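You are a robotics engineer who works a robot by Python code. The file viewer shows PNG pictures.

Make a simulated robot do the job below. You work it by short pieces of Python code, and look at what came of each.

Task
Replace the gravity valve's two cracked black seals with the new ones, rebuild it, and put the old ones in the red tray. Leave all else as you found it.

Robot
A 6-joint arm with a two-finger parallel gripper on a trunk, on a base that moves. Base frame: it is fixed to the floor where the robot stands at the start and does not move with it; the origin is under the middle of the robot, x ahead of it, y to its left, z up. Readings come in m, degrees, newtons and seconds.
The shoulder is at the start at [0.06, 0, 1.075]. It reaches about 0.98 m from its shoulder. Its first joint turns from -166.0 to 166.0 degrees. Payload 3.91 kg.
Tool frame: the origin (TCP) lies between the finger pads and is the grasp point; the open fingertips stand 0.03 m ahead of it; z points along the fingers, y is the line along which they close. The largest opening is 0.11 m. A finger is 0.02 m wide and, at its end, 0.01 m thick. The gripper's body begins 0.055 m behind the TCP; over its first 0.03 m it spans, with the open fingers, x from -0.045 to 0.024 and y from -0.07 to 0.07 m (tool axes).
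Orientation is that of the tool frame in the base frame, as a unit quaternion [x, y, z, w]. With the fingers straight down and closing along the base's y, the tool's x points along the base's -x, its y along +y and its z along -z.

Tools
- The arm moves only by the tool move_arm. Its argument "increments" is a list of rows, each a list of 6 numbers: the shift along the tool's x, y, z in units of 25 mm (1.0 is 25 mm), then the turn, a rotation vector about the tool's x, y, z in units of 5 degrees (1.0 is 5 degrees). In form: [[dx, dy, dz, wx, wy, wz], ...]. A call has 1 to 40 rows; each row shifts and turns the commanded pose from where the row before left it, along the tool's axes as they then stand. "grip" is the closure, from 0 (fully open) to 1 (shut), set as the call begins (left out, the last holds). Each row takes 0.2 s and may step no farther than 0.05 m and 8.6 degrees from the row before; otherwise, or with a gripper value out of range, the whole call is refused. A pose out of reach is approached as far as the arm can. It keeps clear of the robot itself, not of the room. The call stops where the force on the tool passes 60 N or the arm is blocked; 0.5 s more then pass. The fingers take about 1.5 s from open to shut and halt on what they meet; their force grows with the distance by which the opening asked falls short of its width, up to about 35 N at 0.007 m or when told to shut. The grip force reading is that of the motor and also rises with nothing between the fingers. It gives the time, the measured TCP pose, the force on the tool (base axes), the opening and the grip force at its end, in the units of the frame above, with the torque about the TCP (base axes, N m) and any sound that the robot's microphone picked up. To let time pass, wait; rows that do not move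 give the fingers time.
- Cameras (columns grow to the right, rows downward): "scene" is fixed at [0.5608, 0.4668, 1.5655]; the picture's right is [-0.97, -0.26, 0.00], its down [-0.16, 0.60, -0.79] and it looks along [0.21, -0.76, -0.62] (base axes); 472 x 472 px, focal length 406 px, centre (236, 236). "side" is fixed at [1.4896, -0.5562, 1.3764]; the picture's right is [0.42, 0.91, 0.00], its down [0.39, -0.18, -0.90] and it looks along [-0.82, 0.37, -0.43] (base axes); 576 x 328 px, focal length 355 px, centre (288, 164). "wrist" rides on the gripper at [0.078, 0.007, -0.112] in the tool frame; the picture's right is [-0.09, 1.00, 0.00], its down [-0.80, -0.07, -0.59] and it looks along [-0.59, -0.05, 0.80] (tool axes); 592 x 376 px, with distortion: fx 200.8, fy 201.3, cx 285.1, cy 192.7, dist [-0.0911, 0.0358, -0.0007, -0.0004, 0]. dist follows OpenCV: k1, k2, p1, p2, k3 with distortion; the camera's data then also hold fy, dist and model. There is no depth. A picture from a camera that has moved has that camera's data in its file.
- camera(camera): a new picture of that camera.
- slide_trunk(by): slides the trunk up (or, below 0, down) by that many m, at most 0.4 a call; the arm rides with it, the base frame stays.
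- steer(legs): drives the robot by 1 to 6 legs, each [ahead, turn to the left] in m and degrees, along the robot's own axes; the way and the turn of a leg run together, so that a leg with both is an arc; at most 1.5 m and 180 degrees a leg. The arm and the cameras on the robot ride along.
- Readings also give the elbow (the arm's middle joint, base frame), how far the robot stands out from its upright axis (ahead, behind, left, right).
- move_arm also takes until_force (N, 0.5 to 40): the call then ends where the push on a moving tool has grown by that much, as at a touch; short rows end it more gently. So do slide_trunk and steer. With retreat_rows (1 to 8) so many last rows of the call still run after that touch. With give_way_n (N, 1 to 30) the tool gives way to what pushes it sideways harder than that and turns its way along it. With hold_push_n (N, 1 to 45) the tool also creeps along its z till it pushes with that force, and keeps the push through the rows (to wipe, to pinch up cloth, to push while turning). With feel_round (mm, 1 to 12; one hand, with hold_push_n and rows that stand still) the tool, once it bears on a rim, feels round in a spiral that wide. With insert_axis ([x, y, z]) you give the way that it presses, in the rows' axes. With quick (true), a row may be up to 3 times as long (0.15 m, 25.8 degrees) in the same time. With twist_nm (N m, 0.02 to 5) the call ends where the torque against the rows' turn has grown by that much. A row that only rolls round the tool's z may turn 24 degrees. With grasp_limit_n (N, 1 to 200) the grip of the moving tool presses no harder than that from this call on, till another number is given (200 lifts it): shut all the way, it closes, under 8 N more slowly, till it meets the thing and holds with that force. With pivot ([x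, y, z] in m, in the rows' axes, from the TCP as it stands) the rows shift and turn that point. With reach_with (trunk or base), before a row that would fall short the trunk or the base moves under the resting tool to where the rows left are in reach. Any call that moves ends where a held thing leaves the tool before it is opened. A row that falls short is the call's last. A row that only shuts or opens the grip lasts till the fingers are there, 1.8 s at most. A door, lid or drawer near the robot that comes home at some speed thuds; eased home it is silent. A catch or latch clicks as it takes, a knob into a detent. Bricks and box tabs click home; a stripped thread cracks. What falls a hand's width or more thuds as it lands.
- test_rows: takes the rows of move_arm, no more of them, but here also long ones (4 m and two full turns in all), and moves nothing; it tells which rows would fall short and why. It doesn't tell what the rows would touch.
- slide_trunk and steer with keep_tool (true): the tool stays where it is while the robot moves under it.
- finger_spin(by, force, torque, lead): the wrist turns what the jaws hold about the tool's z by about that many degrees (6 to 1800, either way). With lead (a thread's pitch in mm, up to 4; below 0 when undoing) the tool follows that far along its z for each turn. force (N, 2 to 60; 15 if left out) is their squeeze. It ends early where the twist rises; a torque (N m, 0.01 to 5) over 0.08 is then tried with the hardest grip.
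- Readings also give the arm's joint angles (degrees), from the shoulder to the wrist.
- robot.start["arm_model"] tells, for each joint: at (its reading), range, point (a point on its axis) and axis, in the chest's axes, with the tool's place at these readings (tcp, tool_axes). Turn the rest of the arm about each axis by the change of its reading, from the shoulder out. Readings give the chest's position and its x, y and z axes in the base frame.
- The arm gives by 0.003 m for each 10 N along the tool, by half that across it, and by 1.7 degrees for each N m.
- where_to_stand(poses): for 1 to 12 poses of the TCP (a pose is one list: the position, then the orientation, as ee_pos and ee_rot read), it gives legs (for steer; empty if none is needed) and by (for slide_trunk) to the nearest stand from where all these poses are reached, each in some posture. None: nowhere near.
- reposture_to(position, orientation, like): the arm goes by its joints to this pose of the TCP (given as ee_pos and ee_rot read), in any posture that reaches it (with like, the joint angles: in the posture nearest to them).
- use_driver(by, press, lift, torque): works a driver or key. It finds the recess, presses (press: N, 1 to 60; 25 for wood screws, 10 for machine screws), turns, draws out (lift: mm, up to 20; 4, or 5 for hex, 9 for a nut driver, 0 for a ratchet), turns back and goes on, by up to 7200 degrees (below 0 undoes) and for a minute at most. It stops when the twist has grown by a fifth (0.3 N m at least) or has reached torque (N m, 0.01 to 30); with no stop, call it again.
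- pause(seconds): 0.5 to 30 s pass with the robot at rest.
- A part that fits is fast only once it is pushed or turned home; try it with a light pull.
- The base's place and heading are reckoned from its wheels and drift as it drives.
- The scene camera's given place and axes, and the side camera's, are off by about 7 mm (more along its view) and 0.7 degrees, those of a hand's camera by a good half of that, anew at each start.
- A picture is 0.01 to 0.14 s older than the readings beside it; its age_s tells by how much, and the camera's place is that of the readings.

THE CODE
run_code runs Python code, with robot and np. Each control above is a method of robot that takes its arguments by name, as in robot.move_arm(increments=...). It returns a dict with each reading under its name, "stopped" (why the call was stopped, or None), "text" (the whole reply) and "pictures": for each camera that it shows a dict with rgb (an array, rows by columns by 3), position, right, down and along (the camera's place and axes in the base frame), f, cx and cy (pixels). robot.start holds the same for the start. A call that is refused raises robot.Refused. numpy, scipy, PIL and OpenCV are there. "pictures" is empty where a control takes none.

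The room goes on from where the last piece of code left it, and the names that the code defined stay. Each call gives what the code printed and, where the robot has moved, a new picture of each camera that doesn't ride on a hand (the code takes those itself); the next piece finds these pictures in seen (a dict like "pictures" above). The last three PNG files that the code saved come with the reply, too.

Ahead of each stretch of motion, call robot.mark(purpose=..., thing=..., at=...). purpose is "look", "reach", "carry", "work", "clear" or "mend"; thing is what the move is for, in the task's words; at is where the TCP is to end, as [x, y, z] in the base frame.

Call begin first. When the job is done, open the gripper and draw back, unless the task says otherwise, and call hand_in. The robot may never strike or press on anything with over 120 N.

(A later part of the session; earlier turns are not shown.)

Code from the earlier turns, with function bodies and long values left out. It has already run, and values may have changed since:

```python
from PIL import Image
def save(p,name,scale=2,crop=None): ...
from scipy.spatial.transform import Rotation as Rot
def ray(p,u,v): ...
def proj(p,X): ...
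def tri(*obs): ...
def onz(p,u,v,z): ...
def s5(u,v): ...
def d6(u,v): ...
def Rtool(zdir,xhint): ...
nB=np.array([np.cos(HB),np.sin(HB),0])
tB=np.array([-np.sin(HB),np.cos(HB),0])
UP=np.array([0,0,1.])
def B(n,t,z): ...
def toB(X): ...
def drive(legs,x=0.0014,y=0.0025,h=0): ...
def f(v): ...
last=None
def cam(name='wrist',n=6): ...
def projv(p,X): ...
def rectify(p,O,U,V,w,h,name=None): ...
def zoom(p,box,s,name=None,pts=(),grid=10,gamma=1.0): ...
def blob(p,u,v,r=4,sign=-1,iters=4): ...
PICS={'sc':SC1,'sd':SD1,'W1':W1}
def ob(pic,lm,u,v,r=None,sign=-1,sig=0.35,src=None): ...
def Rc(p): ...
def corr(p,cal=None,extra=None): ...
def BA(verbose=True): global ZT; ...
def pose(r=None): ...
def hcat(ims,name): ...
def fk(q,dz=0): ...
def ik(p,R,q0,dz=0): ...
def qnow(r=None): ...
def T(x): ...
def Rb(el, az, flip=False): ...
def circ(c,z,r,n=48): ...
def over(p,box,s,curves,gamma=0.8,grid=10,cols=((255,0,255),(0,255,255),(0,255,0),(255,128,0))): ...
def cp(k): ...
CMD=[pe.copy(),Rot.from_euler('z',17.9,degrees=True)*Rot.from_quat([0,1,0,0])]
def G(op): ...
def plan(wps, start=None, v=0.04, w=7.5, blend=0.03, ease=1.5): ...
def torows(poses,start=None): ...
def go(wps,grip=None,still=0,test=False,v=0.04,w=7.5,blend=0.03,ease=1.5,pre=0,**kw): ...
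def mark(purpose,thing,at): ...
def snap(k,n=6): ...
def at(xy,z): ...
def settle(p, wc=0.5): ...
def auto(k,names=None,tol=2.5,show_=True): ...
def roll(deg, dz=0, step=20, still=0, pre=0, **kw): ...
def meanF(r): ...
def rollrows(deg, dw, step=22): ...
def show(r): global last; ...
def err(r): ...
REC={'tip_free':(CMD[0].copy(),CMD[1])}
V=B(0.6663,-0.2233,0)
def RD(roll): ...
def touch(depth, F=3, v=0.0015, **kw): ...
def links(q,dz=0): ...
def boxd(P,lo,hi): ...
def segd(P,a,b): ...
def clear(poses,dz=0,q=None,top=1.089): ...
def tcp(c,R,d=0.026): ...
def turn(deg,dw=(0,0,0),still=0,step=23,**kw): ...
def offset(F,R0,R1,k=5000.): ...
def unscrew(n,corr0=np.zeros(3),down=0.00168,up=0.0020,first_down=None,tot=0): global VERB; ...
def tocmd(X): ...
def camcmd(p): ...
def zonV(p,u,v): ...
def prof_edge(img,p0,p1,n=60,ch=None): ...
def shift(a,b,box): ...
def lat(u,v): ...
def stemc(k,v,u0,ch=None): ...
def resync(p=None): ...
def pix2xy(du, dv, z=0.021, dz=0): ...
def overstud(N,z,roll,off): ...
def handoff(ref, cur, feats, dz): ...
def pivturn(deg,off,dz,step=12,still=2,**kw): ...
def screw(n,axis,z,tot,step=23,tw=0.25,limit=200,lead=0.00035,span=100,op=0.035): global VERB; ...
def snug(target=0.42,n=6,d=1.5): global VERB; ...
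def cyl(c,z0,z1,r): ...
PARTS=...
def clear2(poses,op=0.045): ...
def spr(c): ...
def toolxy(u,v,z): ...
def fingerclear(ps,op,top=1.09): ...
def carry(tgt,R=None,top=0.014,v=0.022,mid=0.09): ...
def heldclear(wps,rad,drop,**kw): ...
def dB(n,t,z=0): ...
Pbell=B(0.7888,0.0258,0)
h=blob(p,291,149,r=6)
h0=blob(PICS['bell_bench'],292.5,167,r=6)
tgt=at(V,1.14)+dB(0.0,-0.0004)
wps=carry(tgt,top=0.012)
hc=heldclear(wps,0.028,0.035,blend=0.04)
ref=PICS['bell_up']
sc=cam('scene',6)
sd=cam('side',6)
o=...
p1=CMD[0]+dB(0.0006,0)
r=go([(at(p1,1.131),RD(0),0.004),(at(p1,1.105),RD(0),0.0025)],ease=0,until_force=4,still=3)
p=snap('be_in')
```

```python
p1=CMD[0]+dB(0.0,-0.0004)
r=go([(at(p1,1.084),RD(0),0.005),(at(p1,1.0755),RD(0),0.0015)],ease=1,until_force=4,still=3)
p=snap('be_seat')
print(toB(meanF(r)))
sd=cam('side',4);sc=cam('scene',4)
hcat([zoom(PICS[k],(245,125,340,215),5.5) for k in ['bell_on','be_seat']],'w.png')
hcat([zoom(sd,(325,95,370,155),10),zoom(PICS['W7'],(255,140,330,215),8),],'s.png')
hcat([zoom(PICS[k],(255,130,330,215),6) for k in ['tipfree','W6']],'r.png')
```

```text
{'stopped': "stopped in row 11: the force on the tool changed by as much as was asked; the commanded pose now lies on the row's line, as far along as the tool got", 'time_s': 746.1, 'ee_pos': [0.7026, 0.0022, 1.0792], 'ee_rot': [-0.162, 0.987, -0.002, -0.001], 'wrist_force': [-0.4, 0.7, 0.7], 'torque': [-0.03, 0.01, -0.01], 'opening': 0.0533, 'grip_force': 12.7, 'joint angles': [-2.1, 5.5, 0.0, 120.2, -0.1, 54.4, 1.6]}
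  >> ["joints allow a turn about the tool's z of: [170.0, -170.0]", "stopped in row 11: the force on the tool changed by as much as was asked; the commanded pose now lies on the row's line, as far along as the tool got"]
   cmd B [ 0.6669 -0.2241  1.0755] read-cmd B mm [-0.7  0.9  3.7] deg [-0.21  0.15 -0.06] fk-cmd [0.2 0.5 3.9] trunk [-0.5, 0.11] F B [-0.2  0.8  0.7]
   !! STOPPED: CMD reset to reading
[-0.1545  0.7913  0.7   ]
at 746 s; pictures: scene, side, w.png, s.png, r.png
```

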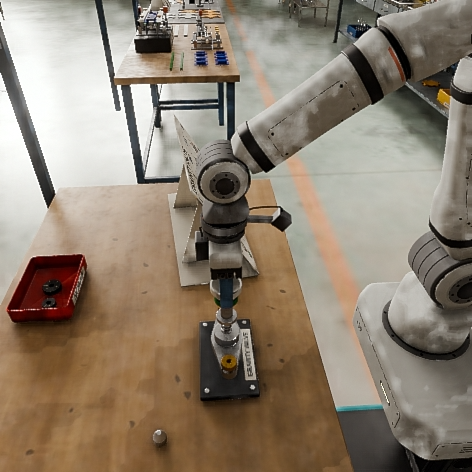

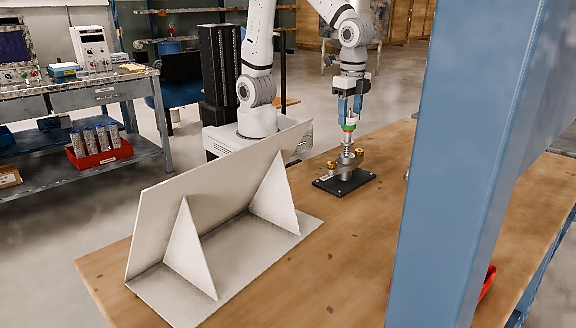

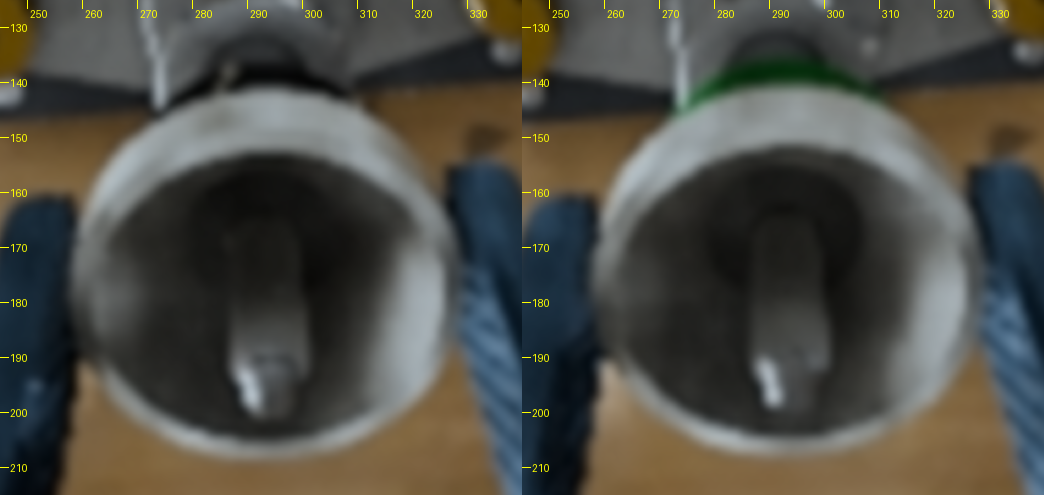

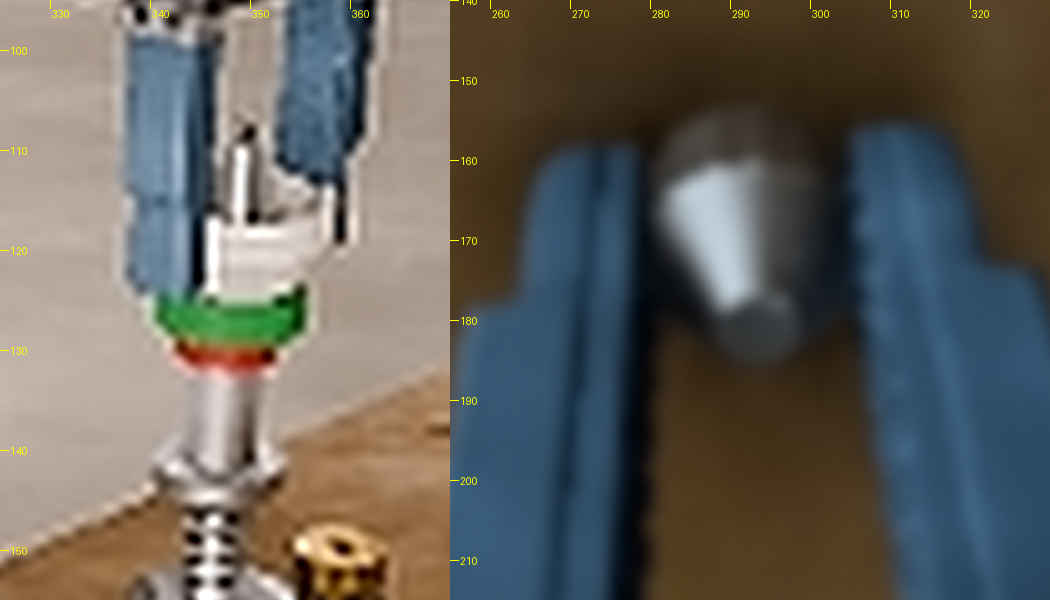

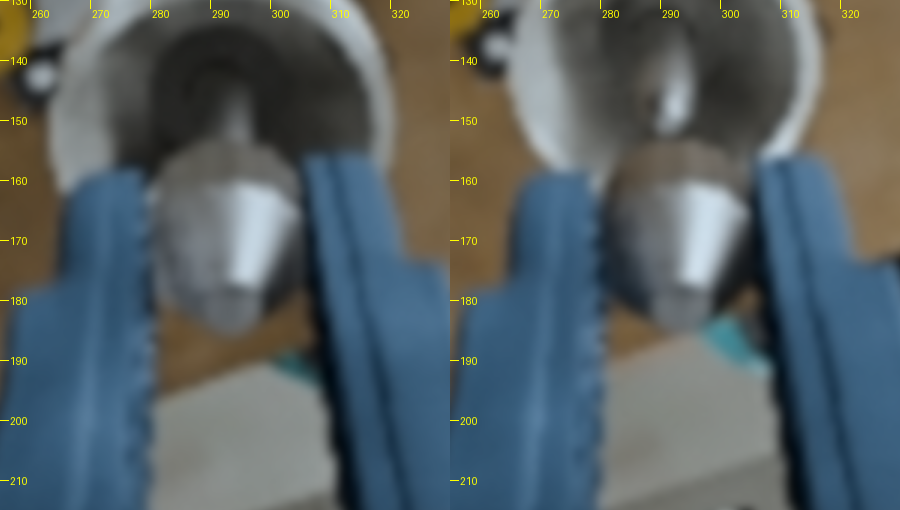

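```python
CMD[:]=[at(p1,1.0787),RD(0)]
Ptip=B(0.7888,-0.0687,0)
p0=CMD[0].copy()
wps=[(at(p0,1.145),RD(0),0.025),(B(0.735,-0.14,1.125),RD(-25),0.03),(at(Ptip,1.01),RD(-65),0.03),(at(Ptip,0.935),RD(-70),0.02)]
ps=plan(wps,blend=0.03);clear(ps)
fc=fingerclear(plan([(w[0],w[1],0.004) for w in wps],blend=0.03),0.07);print(fc)
assert fc>12
mark('clear','bell',at(p0,1.14))
go([],grip=G(0.070),still=2)
mark('reach','tip',at(Ptip,0.894))
r=go(wps,blend=0.03,still=1)
p=snap('tip_pre')
sd=cam('side',4)
im1=over(corr(p),(245,110,345,200),6,[circ(Ptip,0.8594,0.011),circ(Ptip,0.8855,0.004)])
hcat([im1,zoom(sd,(310,95,380,175),7.5)],'w.png')
```

```text
n 17 stem mm {'upper': 236, 'fore': 126, 'wrist': 93, 'body': 48, 'box': 58, 'cam': 79} sign 144 body ikerr 0 qmin [-18.   2.  99.  -0.  44. -52.] qmax [ -2.  35. 119.  -0.  64.   1.] dq [3. 3. 3. 0. 4. 7.]
22.3
{'stopped': None, 'time_s': 747.0, 'ee_pos': [0.7026, 0.0022, 1.079], 'ee_rot': [-0.162, 0.987, -0.002, -0.001], 'wrist_force': [-0.8, 0.0, 0.2], 'torque': [0.04, 0.03, 0.01], 'opening': 0.0704, 'grip_force': 0.0, 'joint angles': [-2.1, 5.5, 0.0, 120.2, -0.1, 54.4, 1.6]}
  >> ['mean force: [0.03, 0.0, 0.05]', "joints allow a turn about the tool's z of: [170.0, -170.0]"]
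   cmd B [ 0.6669 -0.2241  1.0787] read-cmd B mm [-0.7  0.9  0.3] deg [-0.21  0.15 -0.06] fk-cmd [0.2 0.5 0.7] trunk [-0.5, 0.11] F B [-0.8  0.3  0.2]
{'stopped': None, 'time_s': 751.0, 'ee_pos': [0.7692, 0.1877, 0.9345], 'ee_rot': [-0.697, 0.717, -0.001, 0.0], 'wrist_force': [-0.8, -0.2, 0.6], 'torque': [0.0, 0.03, -0.04], 'opening': 0.0704, 'grip_force': 0.1, 'joint angles': [-18.3, 35.1, 0.0, 101.0, -0.2, 43.9, -52.1]}
  >> ["joints allow a turn about the tool's z of: [220.0, -120.0]"]
   cmd B [ 0.7888 -0.0687  0.935 ] read-cmd B mm [-0.  -0.1 -0.5] deg [-0.1  -0.05 -0.32] fk-cmd [-0.4 -0.1  0.3] trunk [-0.5, 0.11] F B [-0.8  0.1  0.6]
at 751 s; pictures: scene, side, w.png
```

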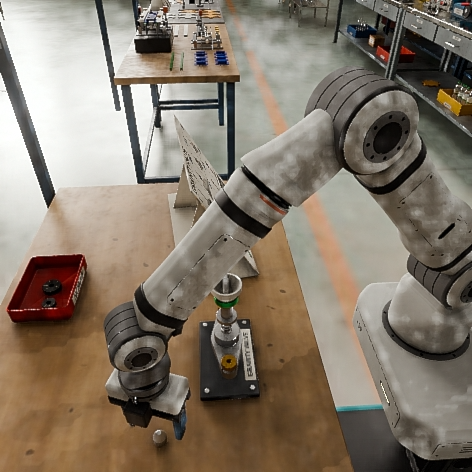

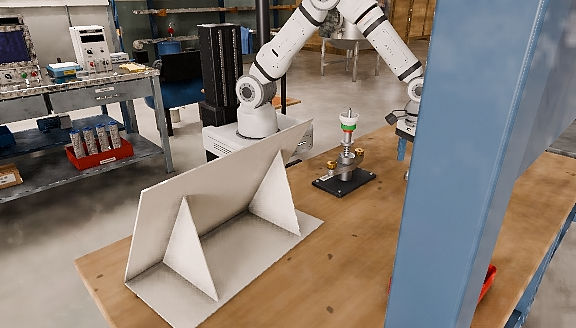

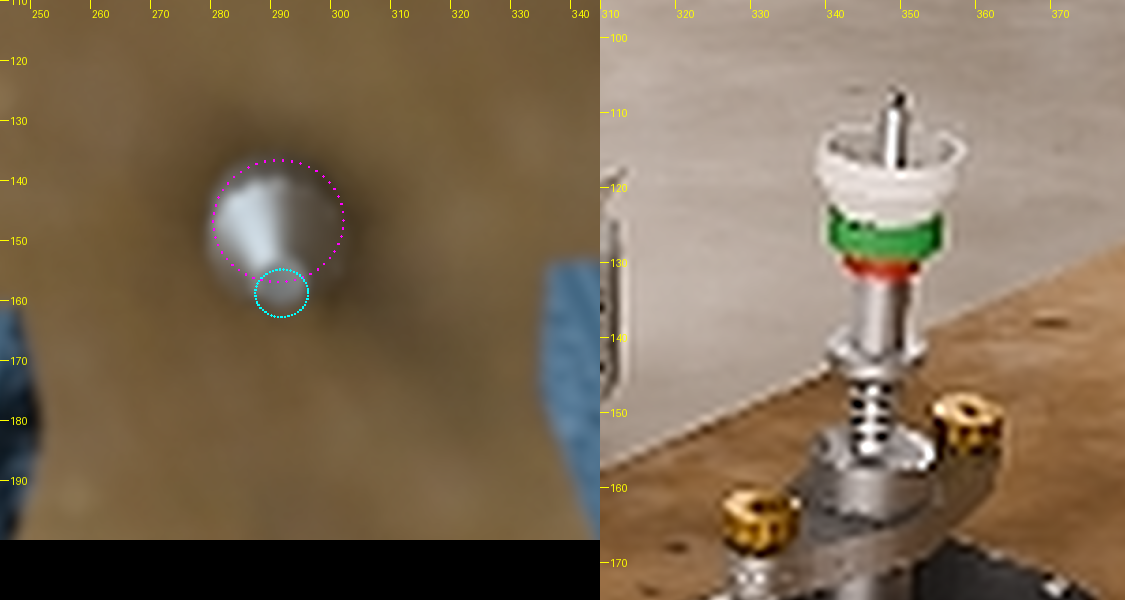

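```python
a=toolxy(291.3,157.3,0.935-0.8855);b=toolxy(293.3,181,0.894-0.8855);print(a,b)
d=RD(-70).apply(np.r_[(a-b)/1000,0]);print(toB(d)*1000)
d=np.clip(d,-0.002,0.002)
r=go([(at(Ptip+d*0.8,0.8937),RD(-70))],v=0.008,ease=1,still=1,grip=G(0.036))
p=snap('tip_dn')
print(shift(PICS['W7'],p,(282,155,304,187)))
hcat([zoom(PICS[k],(265,140,320,200),9) for k in ['W7','tip_dn']],'w.png')
```

```text
[ 0.1634 -0.5036] [1.2168 0.1668]
[0.9902 0.7606 0.    ]
{'stopped': None, 'time_s': 753.0, 'ee_pos': [0.7691, 0.1877, 0.8922], 'ee_rot': [-0.698, 0.716, -0.001, -0.003], 'wrist_force': [0.4, -0.2, 0.3], 'torque': [0.02, -0.03, 0.01], 'opening': 0.0358, 'grip_force': 0.0, 'joint angles': [-18.3, 39.3, 0.0, 101.4, -0.2, 39.6, -52.0]}
  >> ["joints allow a turn about the tool's z of: [220.0, -120.0]"]
   cmd B [ 0.7896 -0.0681  0.8937] read-cmd B mm [-0.9 -0.7 -1.5] deg [-0.25  0.26 -0.16] fk-cmd [-0.8 -0.5 -0.3] trunk [-0.5, 0.11] F B [ 0.3 -0.3  0.3]
(-0.58, 0.23, 0.75)
at 753 s; pictures: scene, side, w.png
```

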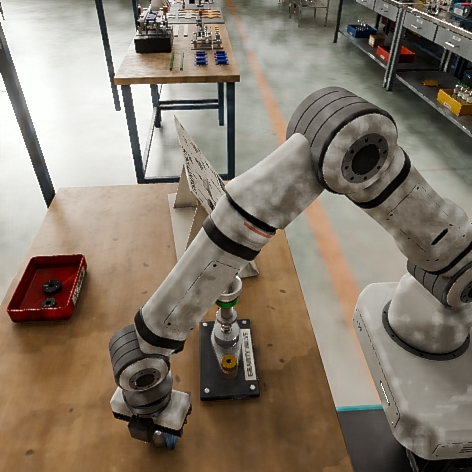

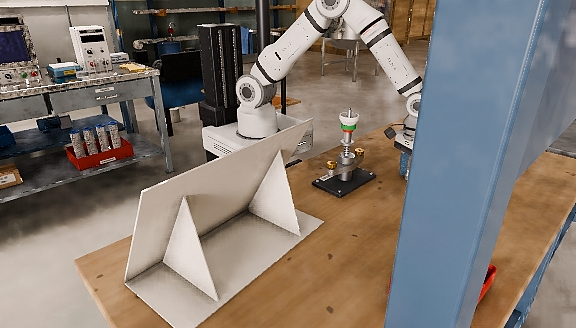

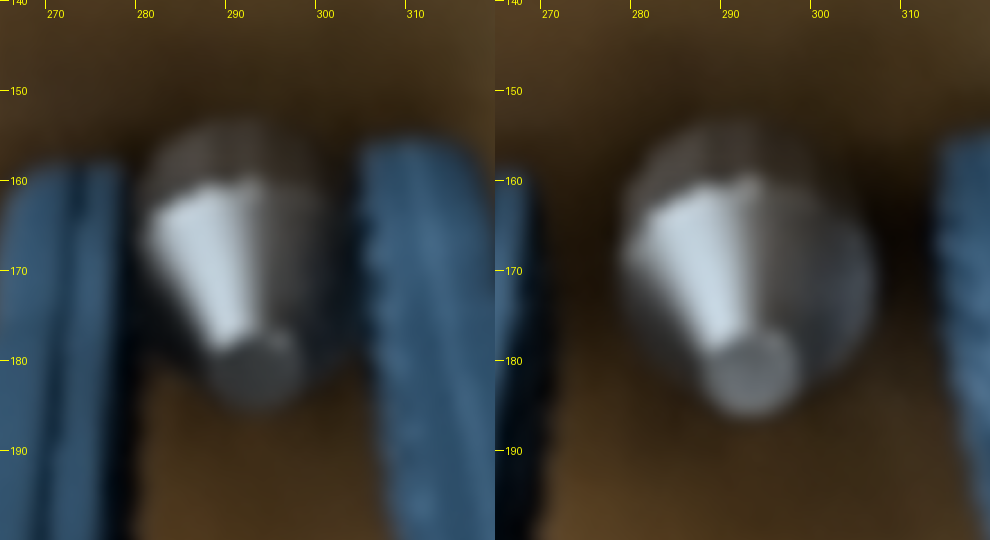

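```python
r=go([],grip=1.0,still=2,grasp_limit_n=22)
p=snap('tip_g')
print(shift(PICS['W7'],p,(282,155,304,187)))
p0=CMD[0].copy();tgt=at(V,1.140)
d=tgt-p0;d[2]=0;dh=d/np.linalg.norm(d)
wps=[(at(p0,0.945),RD(-72),0.015),(at(p0+dh*0.045,1.115),RD(-120),0.02),(at(tgt-dh*0.05,1.152),RD(-150),0.02),(tgt,RD(-160),0.015)]
hc=heldclear(wps,0.012,0.035,blend=0.04);print(hc)
clear(plan(wps,blend=0.04,ease=2.5));go(wps,blend=0.04,ease=2.5,test=True)
assert min(hc)>9
mark('carry','tip',at(V,1.124))
r=go(wps,blend=0.04,ease=2.5,still=2)
p=snap('tip_over')
print('part',shift(PICS['W6'],p,(282,155,304,187)))
hcat([zoom(PICS[k],(250,105,335,195),4.4) for k in ['W6','tip_over','tipfree']],'w.png')
sc=cam('scene',6);sd=cam('side',6)
o=[over(corr(sc),(200,245,250,305),10,[circ(V,1.1055,0.011),circ(V,1.067,0.027)]),over(corr(sd),(330,80,370,140),10,[circ(V,1.1055,0.011),circ(V,1.067,0.027)])]
hcat(o,'s.png')
```

```text
{'stopped': None, 'time_s': 754.2, 'ee_pos': [0.7694, 0.188, 0.8924], 'ee_rot': [-0.698, 0.716, -0.001, -0.003], 'wrist_force': [1.0, 0.3, -0.7], 'torque': [0.0, 0.0, 0.04], 'opening': 0.0201, 'grip_force': 19.7, 'joint angles': [-18.3, 39.3, 0.0, 101.3, -0.2, 39.8, -52.0]}
  >> ['mean force: [-0.3, 0.03, 0.29]', "joints allow a turn about the tool's z of: [220.0, -120.0]"]
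   cmd B [ 0.7896 -0.0681  0.8937] read-cmd B mm [-0.5 -0.5 -1.3] deg [-0.25  0.26 -0.16] fk-cmd [-0.8 -0.5  0.1] trunk [-0.5, 0.11] F B [ 1.  -0.  -0.7]
(-0.04, -0.01, 0.98)
(np.float64(15.0), np.float64(17.4))
  n 24 stem mm {'upper': 218, 'fore': 112, 'wrist': 144, 'body': 96, 'box': 107, 'cam': 74} sign 165 body ikerr 0 qmin [ -18.    2.   99.   -0.   40. -159.] qmax [ -2.  39. 115.  -0.  66. -53.] dq [2. 3. 2. 0. 3. 7.]
24 every row is in reach
{'stopped': 'stopped in row 16: the held thing left the tool; the commanded pose is now the measured one', 'time_s': 757.7, 'ee_pos': [0.7515, 0.1372, 1.1115], 'ee_rot': [0.94, -0.341, 0.001, 0.0], 'wrist_force': [0.5, 0.6, -0.6], 'torque': [0.03, 0.03, 0.02], 'opening': 0.0, 'grip_force': 16.2, 'joint angles': [-14.7, 16.6, 0.0, 99.6, 0.1, 63.6, -107.3]}
  >> ["joints allow a turn about the tool's z of: [280.0, -60.0]", 'heard: thud', 'stopped in row 16: the held thing left the tool; the commanded pose is now the measured one']
   cmd B [ 0.6663 -0.2233  1.14  ] read-cmd B mm [ 89.5 112.3 -28.5] deg [ -0.04  -0.11 -38.58] fk-cmd [ 87.6 111.5 -26.9] trunk [-0.5, 0.11] F B [ 0.7  0.4 -0.6]
   !! STOPPED: CMD reset to reading
part (4.87, -5.14, 0.35)
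at 758 s; pictures: scene, side, w.png, s.png
```

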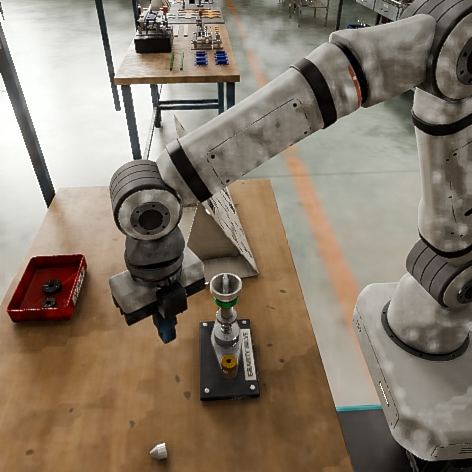

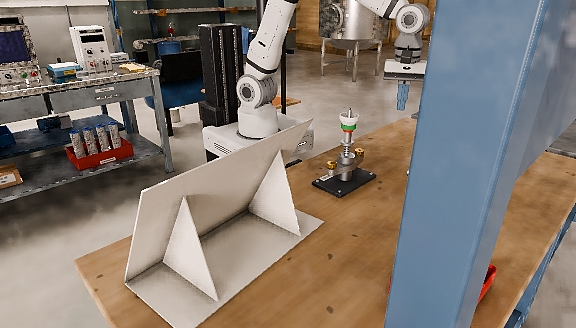

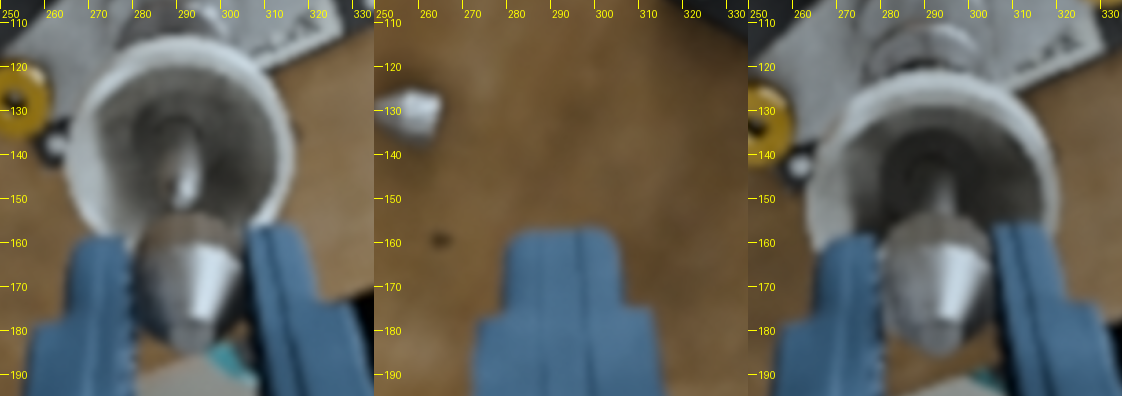

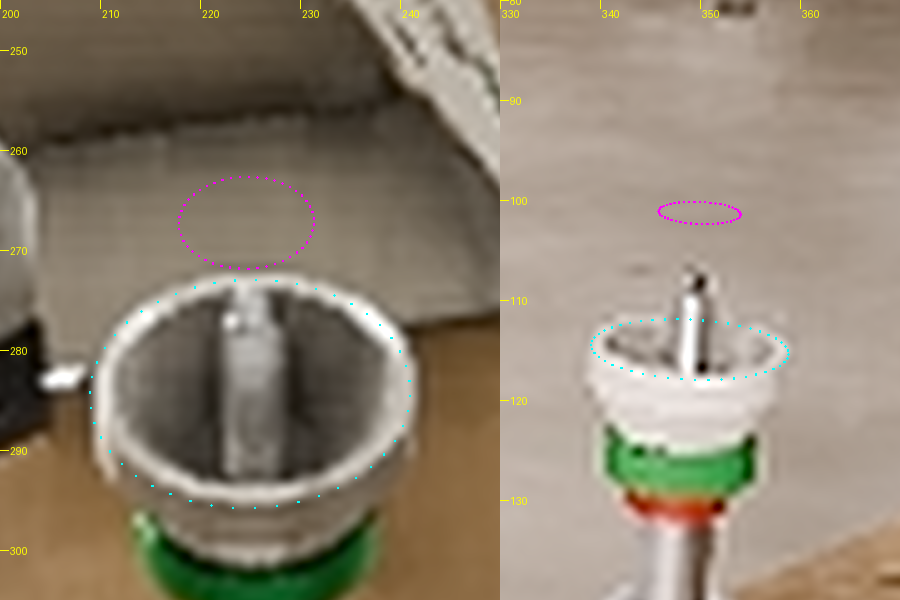

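```python
p=snap('T0',12);resync(p)
sc=cam('scene',12);sd=cam('side',12);PICS['T0sc']=sc;PICS['T0sd']=sd
Image.fromarray(p['rgb'].astype(np.uint8)).resize((1184,752),Image.LANCZOS).save('w.png')
hcat([zoom(p,(235,110,280,150),12,gamma=0.8),zoom(sc,(140,433,178,470),13,gamma=0.9)],'s.png')
for k in ['W2','W3','W3b','W4','W5']:
    print(k,toB(PICS[k]['position']),toB(PICS[k]['along']))
print(REC if not isinstance(REC,list) else REC[-3:])
```

```text
resync mm [-1.2 -0.5  0.7] deg [  0.1   -0.11 -38.59]
W2 [ 0.5872 -0.2174  1.2674] [ 0.591  -0.0504 -0.8051]
W3 [ 0.5875 -0.2165  1.2286] [ 0.5909 -0.0502 -0.8052]
W3b [ 0.5862 -0.2173  1.2291] [ 0.5904 -0.0497 -0.8056]
W4 [ 0.7377 -0.2565  1.2289] [-0.5375  0.2494 -0.8055]
W5 [ 0.7374 -0.2557  1.2372] [-0.541   0.2508 -0.8027]
{'tip_free': (array([0.7024, 0.002 , 1.1251]), Rotation.from_matrix(array([[ 0.9997, -0.0227,  0.    ],
                            [-0.0227, -0.9997,  0.    ],
                            [ 0.    , -0.    , -1.    ]]))), 'tip_bench': (array([0.7707, 0.187 , 0.8941]), Rotation.from_matrix(array([[-0.0227, -0.9997,  0.    ],
                            [-0.9997,  0.0227,  0.    ],
                            [-0.    , -0.    , -1.    ]]))), 'bell_on': (array([0.7027, 0.0021, 1.079 ]), Rotation.from_matrix(array([[-0.9472, -0.3206,  0.    ],
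                            [-0.3206,  0.9472,  0.    ],
                            [-0.    ,  0.    , -1.    ]]))), 'bell_bench': (array([0.7403, 0.277 , 0.894 ]), Rotation.from_matrix(array([[-0.9472, -0.3206,  0.    ],
                            [-0.3206,  0.9472,  0.    ],
                            [-0.    ,  0.    , -1.    ]]))), 'seal_on': (array([0.7027, 0.0021, 1.062 ]), Rotation.from_matrix(array([[-0.9472, -0.3206,  0.    ],
                            [-0.3206,  0.9472,  0.    ],
                            [-0.    ,  0.    , -1.    ]]))), 'drop1': (array([ 1.135 , -0.0739,  0.9006]), Rotation.from_matrix(array([[-0.8658,  0.1959,  0.4604],
                            [ 0.173 ,  0.9806, -0.092 ],
                            [-0.4695,  0.    , -0.8829]]))), 'red_on': (array([0.7027, 0.0021, 1.0535]), Rotation.from_matrix(array([[-0.9472, -0.3206,  0.    ],
                            [-0.3206,  0.9472,  0.    ],
                            [-0.    ,  0.    , -1.    ]]))), 'red_bench': (array([0.6947, 0.2088, 0.8907]), Rotation.from_matrix(array([[-0.9472, -0.3206,  0.    ],
                            [-0.3206,  0.9472,  0.    ],
                            [-0.    ,  0.    , -1.    ]]))), 'sleeve_on': (array([0.7027, 0.0021, 1.039 ]), Rotation.from_matrix(array([[-0.9472, -0.3206,  0.    ],
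                            [-0.3206,  0.9472,  0.    ],
                            [-0.    ,  0.    , -1.    ]]))), 'sleeve_bench': (array([0.6596, 0.2813, 0.9154]), Rotation.from_matrix(array([[-0.9472, -0.3206,  0.    ],
                            [-0.3206,  0.9472,  0.    ],
                            [-0.    ,  0.    , -1.    ]]))), 'spring_on': (array([0.6911, 0.0092, 0.9826]), Rotation.from_matrix(array([[-0.6249,  0.5195,  0.5827],
                            [ 0.38  ,  0.8545, -0.3543],
                            [-0.682 , -0.    , -0.7314]]))), 'spring_bench': (array([0.6502, 0.1572, 0.8948]), Rotation.from_matrix(array([[-0.6249,  0.5195,  0.5827],
                            [ 0.38  ,  0.8545, -0.3543],
                            [-0.682 , -0.    , -0.7314]]))), 'nutL_on': (array([0.6823, 0.0644, 0.9637]), Rotation.from_matrix(array([[ 0.5195,  0.8545,  0.    ],
                            [ 0.8545, -0.5195,  0.    ],
                            [ 0.    ,  0.    , -1.    ]]))), 'nutL_free': (array([0.6818, 0.0634, 0.9701]), Rotation.from_matrix(array([[-0.9317,  0.3633,  0.    ],
                            [ 0.3633,  0.9317,  0.    ],
                            [-0.    ,  0.    , -1.    ]]))), 'nutL_bench': (array([0.7619, 0.1101, 0.8986]), Rotation.from_matrix(array([[-0.7513,  0.66  ,  0.    ],
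                            [ 0.66  ,  0.7513,  0.    ],
                            [-0.    ,  0.    , -1.    ]]))), 'nutR_on': (array([ 0.7236, -0.0602,  0.9622]), Rotation.from_matrix(array([[-0.5195, -0.8545,  0.    ],
                            [-0.8545,  0.5195,  0.    ],
                            [-0.    , -0.    , -1.    ]]))), 'nutR_free': (array([ 0.7236, -0.0602,  0.9675]), Rotation.from_matrix(array([[ 0.9317, -0.3633,  0.    ],
                            [-0.3633, -0.9317,  0.    ],
                            [ 0.    , -0.    , -1.    ]]))), 'nutR_bench': (array([0.8048, 0.0085, 0.8946]), Rotation.from_matrix(array([[ 0.6521, -0.7581,  0.    ],
                            [-0.7581, -0.6521,  0.    ],
                            [ 0.    , -0.    , -1.    ]]))), 'bon_on': (array([0.6911, 0.0092, 0.9608]), Rotation.from_matrix(array([[-0.6249,  0.5195,  0.5827],
                            [ 0.38  ,  0.8545, -0.3543],
                            [-0.682 , -0.    , -0.7314]]))), 'bon_up': (array([0.6911, 0.0092, 1.1448]), Rotation.from_matrix(array([[-0.6249,  0.5195,  0.5827],
                            [ 0.38  ,  0.8545, -0.3543],
                            [-0.682 , -0.    , -0.7314]]))), 'bon_bench': (array([0.5489, 0.1757, 0.8994]), Rotation.from_matrix(array([[-0.6249,  0.5195,  0.5827],
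                            [ 0.38  ,  0.8545, -0.3543],
                            [-0.682 , -0.    , -0.7314]]))), 'sm_on': (array([0.6911, 0.0092, 0.9524]), Rotation.from_matrix(array([[-0.6249,  0.5195,  0.5827],
                            [ 0.38  ,  0.8545, -0.3543],
                            [-0.682 , -0.    , -0.7314]]))), 'sm_up': (array([0.6911, 0.0092, 1.1304]), Rotation.from_matrix(array([[-0.6249,  0.5195,  0.5827],
                            [ 0.38  ,  0.8545, -0.3543],
                            [-0.682 , -0.    , -0.7314]])))}
at 758 s; pictures: w.png, s.png
```

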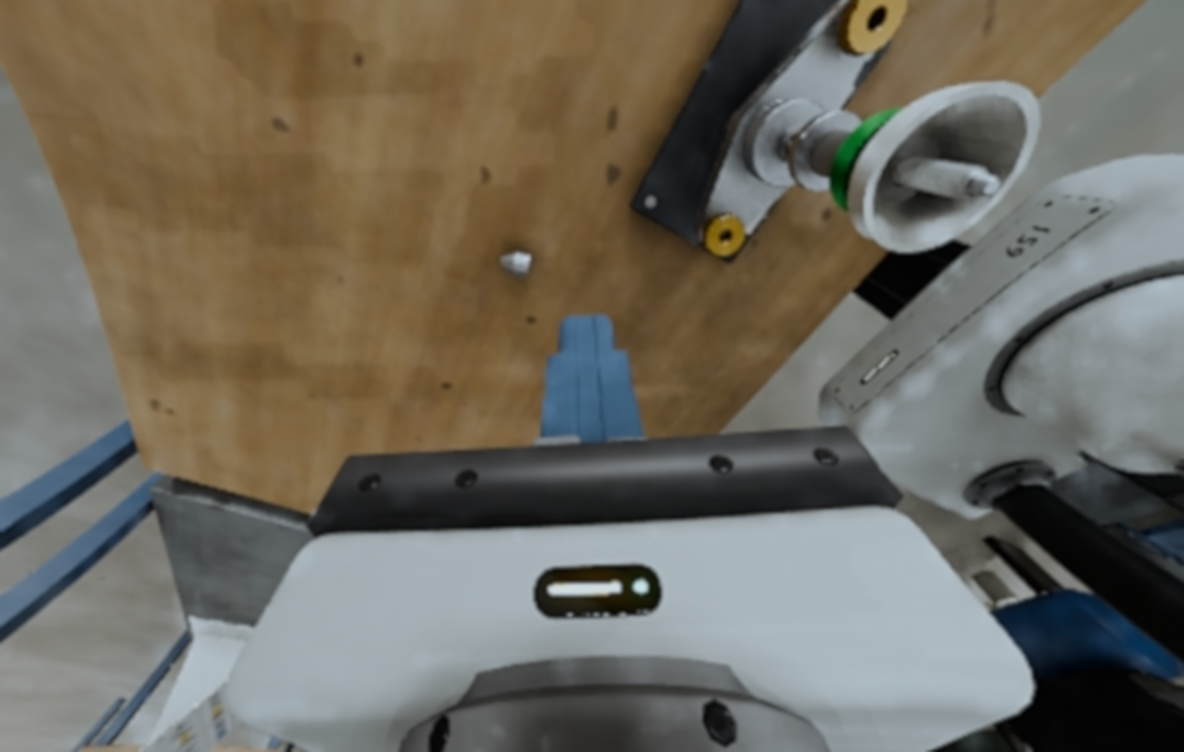

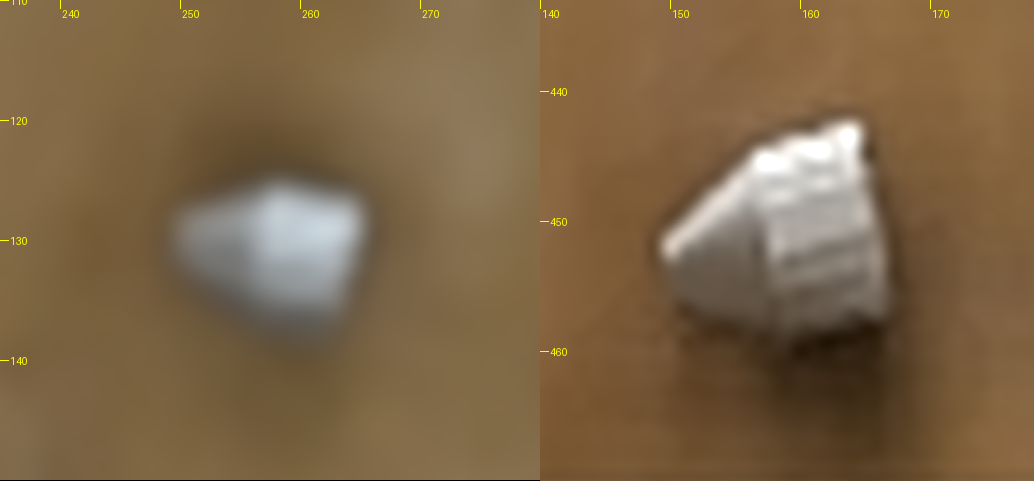

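```python
def tipmodel(c,az,tilt=0,r=0.0115,L1=0.012,L=0.025,r2=0.004,n=40):
    # c: centre of the base face; az: bench azimuth of base->point; tilt: degrees up
    h=np.cos(np.radians(az))*nB+np.sin(np.radians(az))*tB
    a=np.cos(np.radians(tilt))*h+np.sin(np.radians(tilt))*UP;y=np.cross(UP,h);w=np.cross(a,y)
    ph=np.linspace(0,2*np.pi,n)[:,None];ring=np.cos(ph)*y+np.sin(ph)*w
    return [c+r*ring,c+a*L1+r*ring,c+a*L+r2*ring]
C=corr(sc);Wc=corr(p)
for nm,P,pts in (('sc',C,[(165.3,450),(150.2,454)]),('w',Wc,[(264.2,132),(249.7,130.3)])):
    A=[onz(P,u,v,0.8594+0.0115) for u,v in pts];d=toB(A[1])-toB(A[0]);print(nm,toB(A[0]),toB(A[1]),np.linalg.norm(d),np.degrees(np.arctan2(d[1],d[0])))
# dims from the picture with the tip upright
q=corr(PICS['tip_dn']);cc=onz(q,293.3,181.3,0.8594+0.025)
M0=tipmodel(at(cc,0.8594),0,90)
A=[onz(C,u,v,0.8594+0.0115) for u,v in [(165.3,450),(150.2,454)]];d=toB(A[1])-toB(A[0]);az=np.degrees(np.arctan2(d[1],d[0]))
M=tipmodel(A[0],az)
hcat([over(p if False else Wc,(240,115,275,145),12,M),over(C,(143,436,175,466),12,M),over(q,(272,148,314,192),9,M0)],'s.png')
```

```text
sc [ 0.7769 -0.0473  0.8709] [ 0.8009 -0.0429  0.8709] 0.02439873383786814 10.452024242967264
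w [ 0.7753 -0.0508  0.8709] [ 0.8003 -0.0421  0.8709] 0.02647323850405793 19.229164889835815
at 758 s; pictures: s.png
```

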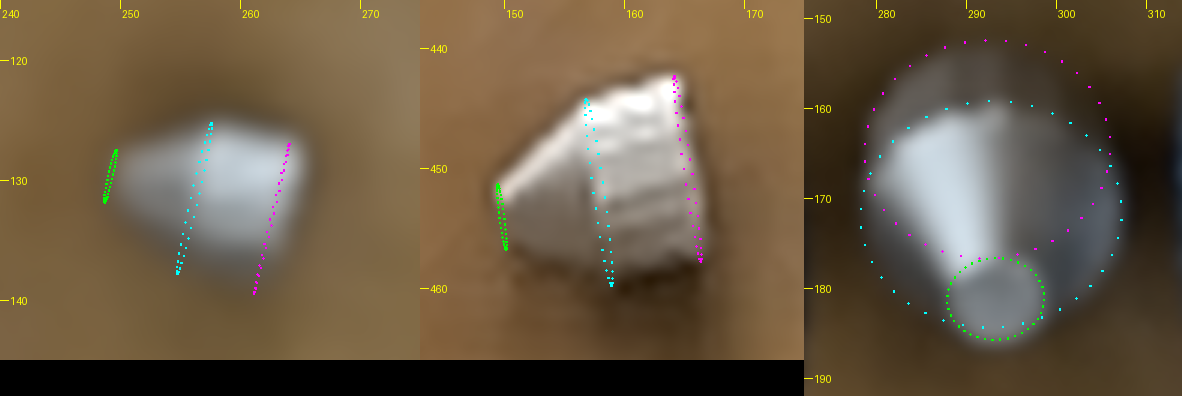

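```python
e_=40
def tipgrasp(cb,az,sF=0.0055,wF=-0.0021):
    h=np.cos(np.radians(az))*nB+np.sin(np.radians(az))*tB
    R=Rb(e_,az+180,True);F=cb+h*sF+UP*wF
    return F-R.apply([0,0,0.03]),R
cb=B(0.7763,-0.0478,0.8594+0.0112);azT=13.
pg,Rg=tipgrasp(cb,azT);zg=Rg.apply([0,0,1])
print(toB(pg),toB(zg),toB(Rg.apply([1,0,0])),CMD[1].as_quat(),last['ee_rot'])
Rm=Rot.from_rotvec((Rg*CMD[1].inv()).as_rotvec()*0.6)*CMD[1]
wps=[(B(0.845,-0.05,1.01),Rm,0.025),(pg-zg*0.075,Rg,0.02),(pg-zg*0.035,Rg,0.015)]
ps=plan(wps,blend=0.03);clear(ps);go(wps,test=True)
Ru=Rb(90-e_,azT)
print(np.degrees((Ru*Rg.inv()).as_rotvec()),toB(np.degrees((Ru*Rg.inv()).as_rotvec())))
clear([(pg,Rg)]+[(cb+UP*0.02-(Rot.from_rotvec((Ru*Rg.inv()).as_rotvec()*s)*Rg).apply([0,0,0.026]),Rot.from_rotvec((Ru*Rg.inv()).as_rotvec()*s)*Rg) for s in np.linspace(0,1,10)])
print(robot.start['arm_model'])
```

```text
[ 0.8041 -0.0414  0.8878] [-0.7464 -0.1723 -0.6428] [-0.6263 -0.1446  0.766 ] [ 0.94   -0.3411  0.0006 -0.0011] [0.94, -0.341, 0.001, 0.0]
  n 19 stem mm {'upper': 65, 'fore': 125, 'wrist': 172, 'body': 100, 'box': 156, 'cam': 149} sign 239 cam ikerr 17.1 qmin [ -21.   18.   38.  -10.   64. -104.] qmax [-15.  73.  98.   4. 115.   5.] dq [2. 5. 7. 3. 5. 9.]
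19 would fall short: row 14, 15, 16 (row 14: joint 5 at its end (1 is at the shoulder); short by 0.012 m and 7.0 degrees; the last pose is in reach with the trunk moved by 0.05 m; with reach_with the robot looks for a place from which the rows are in reach)
[ 47.2924 -76.573    0.    ] [ 20.2456 -87.6933   0.    ]
  n 11 stem mm {'upper': 75, 'fore': 81, 'wrist': 100, 'body': 77, 'box': 137, 'cam': 110} sign 276 upper ikerr 0 qmin [-23.  29.  51. -13. -21. -45.] qmax [-19.  70. 130.  53. 109.  21.] dq [ 1.  7. 11. 66. 18. 66.]
{'at': [23.34, -4.01, 0.0, 111.83, -0.05, 72.12, -23.26], 'range': [[-164.0, 164.0], [-84.0, 118.0], [0.0, 0.0], [2.0, 147.0], [-164.0, 164.0], [-115.0, 115.0], [-172.0, 172.0]], 'point': [[0.06, 0.0, -0.1598], [0.06, 0.0, 0.0002], [0.0522, 0.0033, 0.1199], [0.0689, -0.0039, 0.4018], [0.183, -0.0531, 0.4016], [0.4029, -0.148, 0.3246], [0.403, -0.1481, 0.2546]], 'axis': [[0.0, 0.0, -1.0], [0.3961, 0.9182, 0.0], [0.0, 0.0, 0.0], [0.3961, 0.9182, 0.0], [0.8741, -0.3771, -0.306], [0.3959, 0.9183, -0.0007], [0.0006, -0.0011, -1.0]], 'slides': [False, False, False, False, False, False, False], 'tcp': [0.4031, -0.1482, 0.1196], 'tool_axes': [[-1.0, 0.0011, -0.0006], [0.0011, 1.0, -0.0011], [0.0006, -0.0011, -1.0]]}
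at 758 s; pictures: scene, side
```

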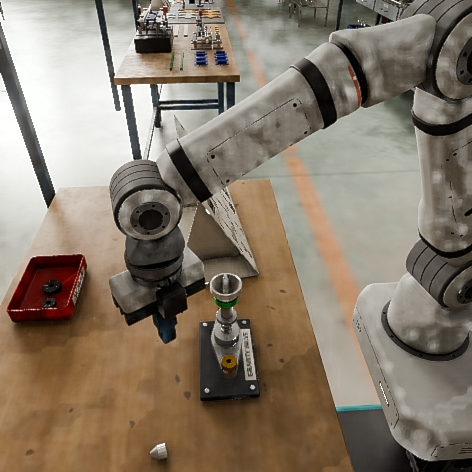

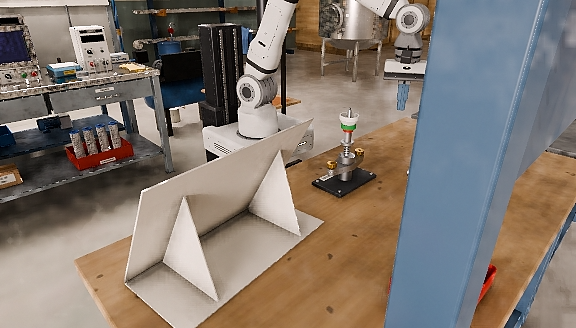

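```python
e_=45
pg,Rg=tipgrasp(cb,azT,wF=-0.0027);zg=Rg.apply([0,0,1])
Rm=Rot.from_rotvec((Rg*CMD[1].inv()).as_rotvec()*0.65)*CMD[1]
wps=[(B(0.80,-0.055,1.01),Rm,0.025),(pg+UP*0.028,Rg,0.015)]
ps=plan(wps,blend=0.04);qg=clear(ps);go(wps+[(pg,Rg)],test=True)
for azu in (-25,-40):
    Ru=Rb(90-e_,azu)
    rv=(Ru*Rg.inv()).as_rotvec();print(azu,np.degrees(np.linalg.norm(rv)))
    pp=[(cb+UP*0.02-(Rot.from_rotvec(rv*s)*Rg).apply([0,0,0.026]),Rot.from_rotvec(rv*s)*Rg) for s in np.linspace(0,1,22)]
    clear(pp,q=qg)
    PARTS0=PARTS;PARTS={k:PARTS0[k] for k in ('nutL','boss','plate')};clear2(pp+[(pp[-1][0]-UP*0.025,Ru)]);PARTS=PARTS0
```

```text
n 18 stem mm {'upper': 105, 'fore': 132, 'wrist': 171, 'body': 99, 'box': 155, 'cam': 139} sign 237 cam ikerr 0 qmin [ -22.   18.   58.   -9.   64. -104.] qmax [-15.  63.  99.   4. 104.   5.] dq [2. 4. 4. 2. 4. 8.]
18 every row is in reach
-25 96.08447407348808
  n 22 stem mm {'upper': 105, 'fore': 128, 'wrist': 169, 'body': 130, 'box': 179, 'cam': 162} sign 285 upper ikerr 0 qmin [-36.  33.  61. -94.  28.   5.] qmax [-19.  63. 122.   4. 102. 147.] dq [ 2.  3.  4. 11.  6. 14.]
  parts mm {'nutL': 62, 'boss': 106, 'plate': 62} lowest body z 0.88
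-40 101.48389525053751
  n 22 stem mm {'upper': 105, 'fore': 128, 'wrist': 186, 'body': 141, 'box': 187, 'cam': 173} sign 285 upper ikerr 0 qmin [-38.  35.  61. -75.  37.   5.] qmax [-19.  63. 115.   4. 102. 141.] dq [ 2.  3.  4.  8.  6. 11.]
  parts mm {'nutL': 75, 'boss': 121, 'plate': 63} lowest body z 0.88
at 758 s; pictures: scene, side
```

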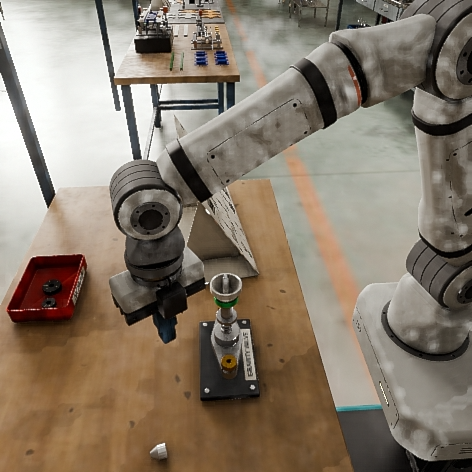

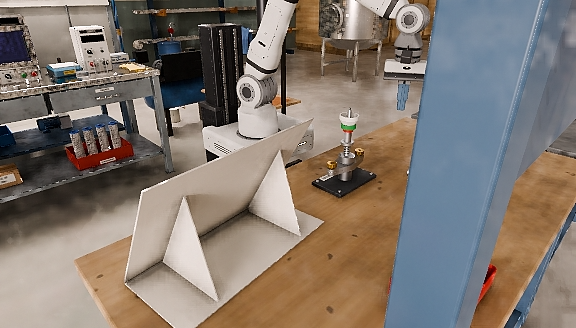

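```python
mark('mend','tip',pg)
r=go(wps,blend=0.04,grip=G(0.042),still=2)
p=snap('T1',12)
sc=cam('scene',12)
Wc=corr(p);M=tipmodel(cb,azT,r=0.0112,L=0.0245)
u,v=proj(Wc,cb+0.01*nB)
hcat([over(Wc,(int(u)-30,int(v)-30,int(u)+30,int(v)+35),10,M,gamma=0.7),over(corr(sc),(135,425,180,470),12,M)],'s.png')
Image.fromarray(p['rgb'].astype(np.uint8)).resize((1184,752),Image.LANCZOS).save('w.png')
```

```text
{'stopped': None, 'time_s': 761.9, 'ee_pos': [0.7724, 0.2184, 0.9174], 'ee_rot': [-0.255, 0.888, -0.105, -0.367], 'wrist_force': [-0.1, 0.6, 0.7], 'torque': [-0.02, 0.03, 0.01], 'opening': 0.0421, 'grip_force': 0.1, 'joint angles': [-19.2, 63.1, 0.0, 58.1, 3.8, 103.5, 4.5]}
  >> ['mean force: [-0.19, 0.37, -0.18]', "joints allow a turn about the tool's z of: [160.0, -170.0]"]
   cmd B [ 0.8023 -0.0418  0.9171] read-cmd B mm [-0.7  1.   0.3] deg [ 0.06 -0.09  0.33] fk-cmd [-0.9  0.9  0.7] trunk [-0.5, 0.11] F B [0.1 0.6 0.7]
at 762 s; pictures: scene, side, s.png, w.png
```

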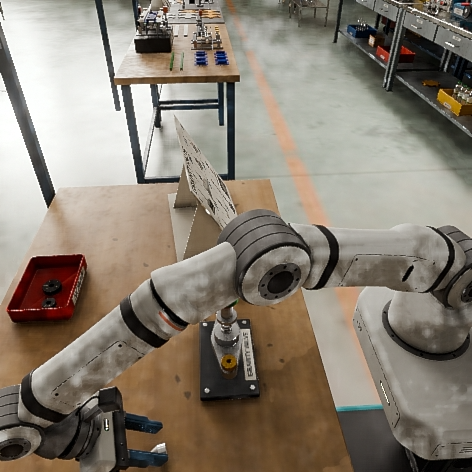

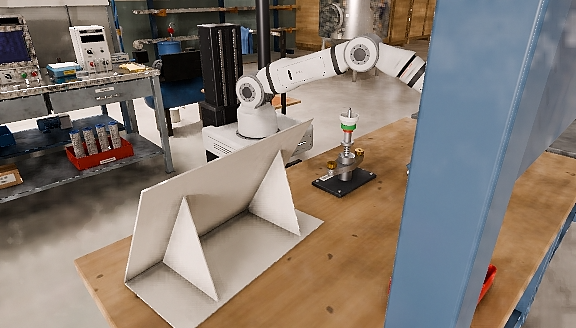

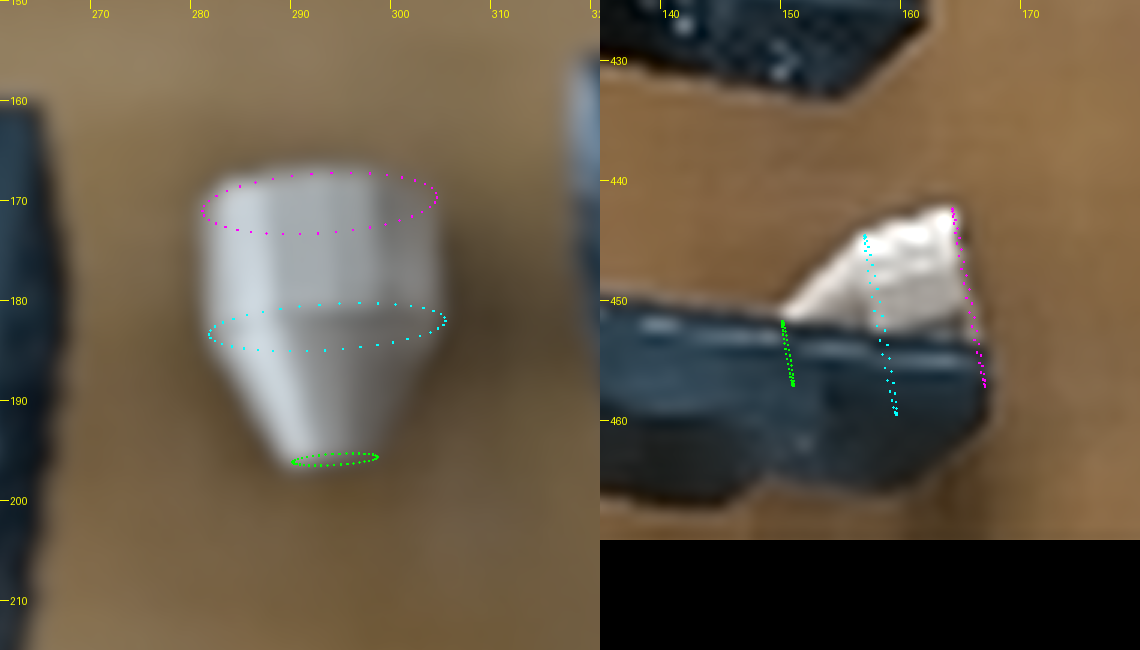

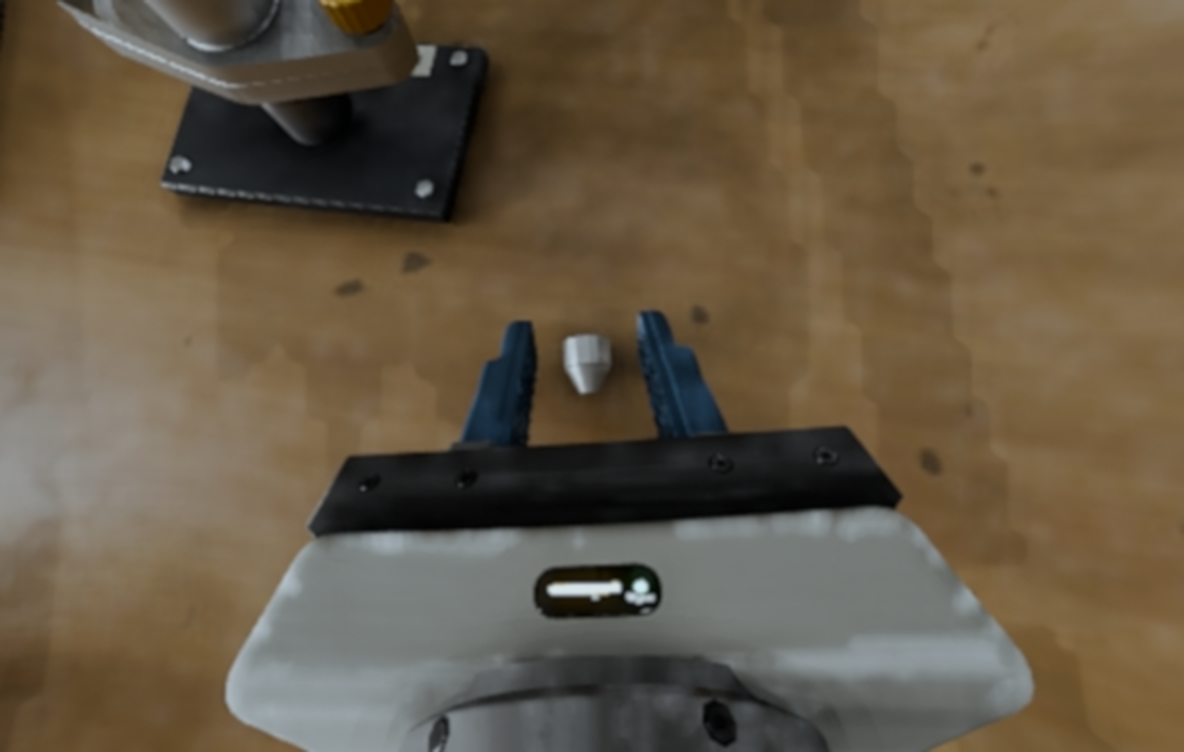

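```python
pg,Rg=tipgrasp(cb+dB(0,-0.0003),azT,sF=0.0050,wF=-0.0030)
r=go([(pg,Rg)],v=0.005,ease=1,until_force=4,still=2)
p=snap('T2',12)
Wc=corr(p);u,v=proj(Wc,cb+0.01*nB)
sc=cam('scene',8)
def fingers(P,R,op):
    out=[]
    for s in (-1,1):
        pts=[[x,s*op/2,0.03] for x in np.linspace(-0.01,0.01,12)]+[[x,s*op/2,z] for x in(-0.01,0.01) for z in np.linspace(0,0.03,12)]
        out.append(P+R.apply(pts))
    return np.vstack(out)
hcat([over(Wc,(int(u)-35,int(v)-30,int(u)+35,int(v)+35),9,M+[fingers(*pose(r),0.042)],gamma=0.6),over(corr(sc),(130,425,180,472),11,M)],'s.png')
```

```text
{'stopped': None, 'time_s': 763.8, 'ee_pos': [0.7724, 0.2165, 0.8893], 'ee_rot': [-0.255, 0.889, -0.105, -0.366], 'wrist_force': [0.3, -0.4, 0.0], 'torque': [0.05, 0.03, 0.01], 'opening': 0.0421, 'grip_force': 0.0, 'joint angles': [-19.1, 65.5, 0.0, 57.8, 3.7, 101.4, 4.3]}
  >> ['mean force: [0.02, -0.31, -0.02]', "joints allow a turn about the tool's z of: [160.0, -170.0]"]
   cmd B [ 0.8018 -0.0422  0.8888] read-cmd B mm [-0.8 -0.4  0.5] deg [ 0.05 -0.24  0.31] fk-cmd [-0.2  0.1  0.9] trunk [-0.5, 0.11] F B [ 0.2 -0.5  0. ]
at 764 s; pictures: scene, side, s.png
```

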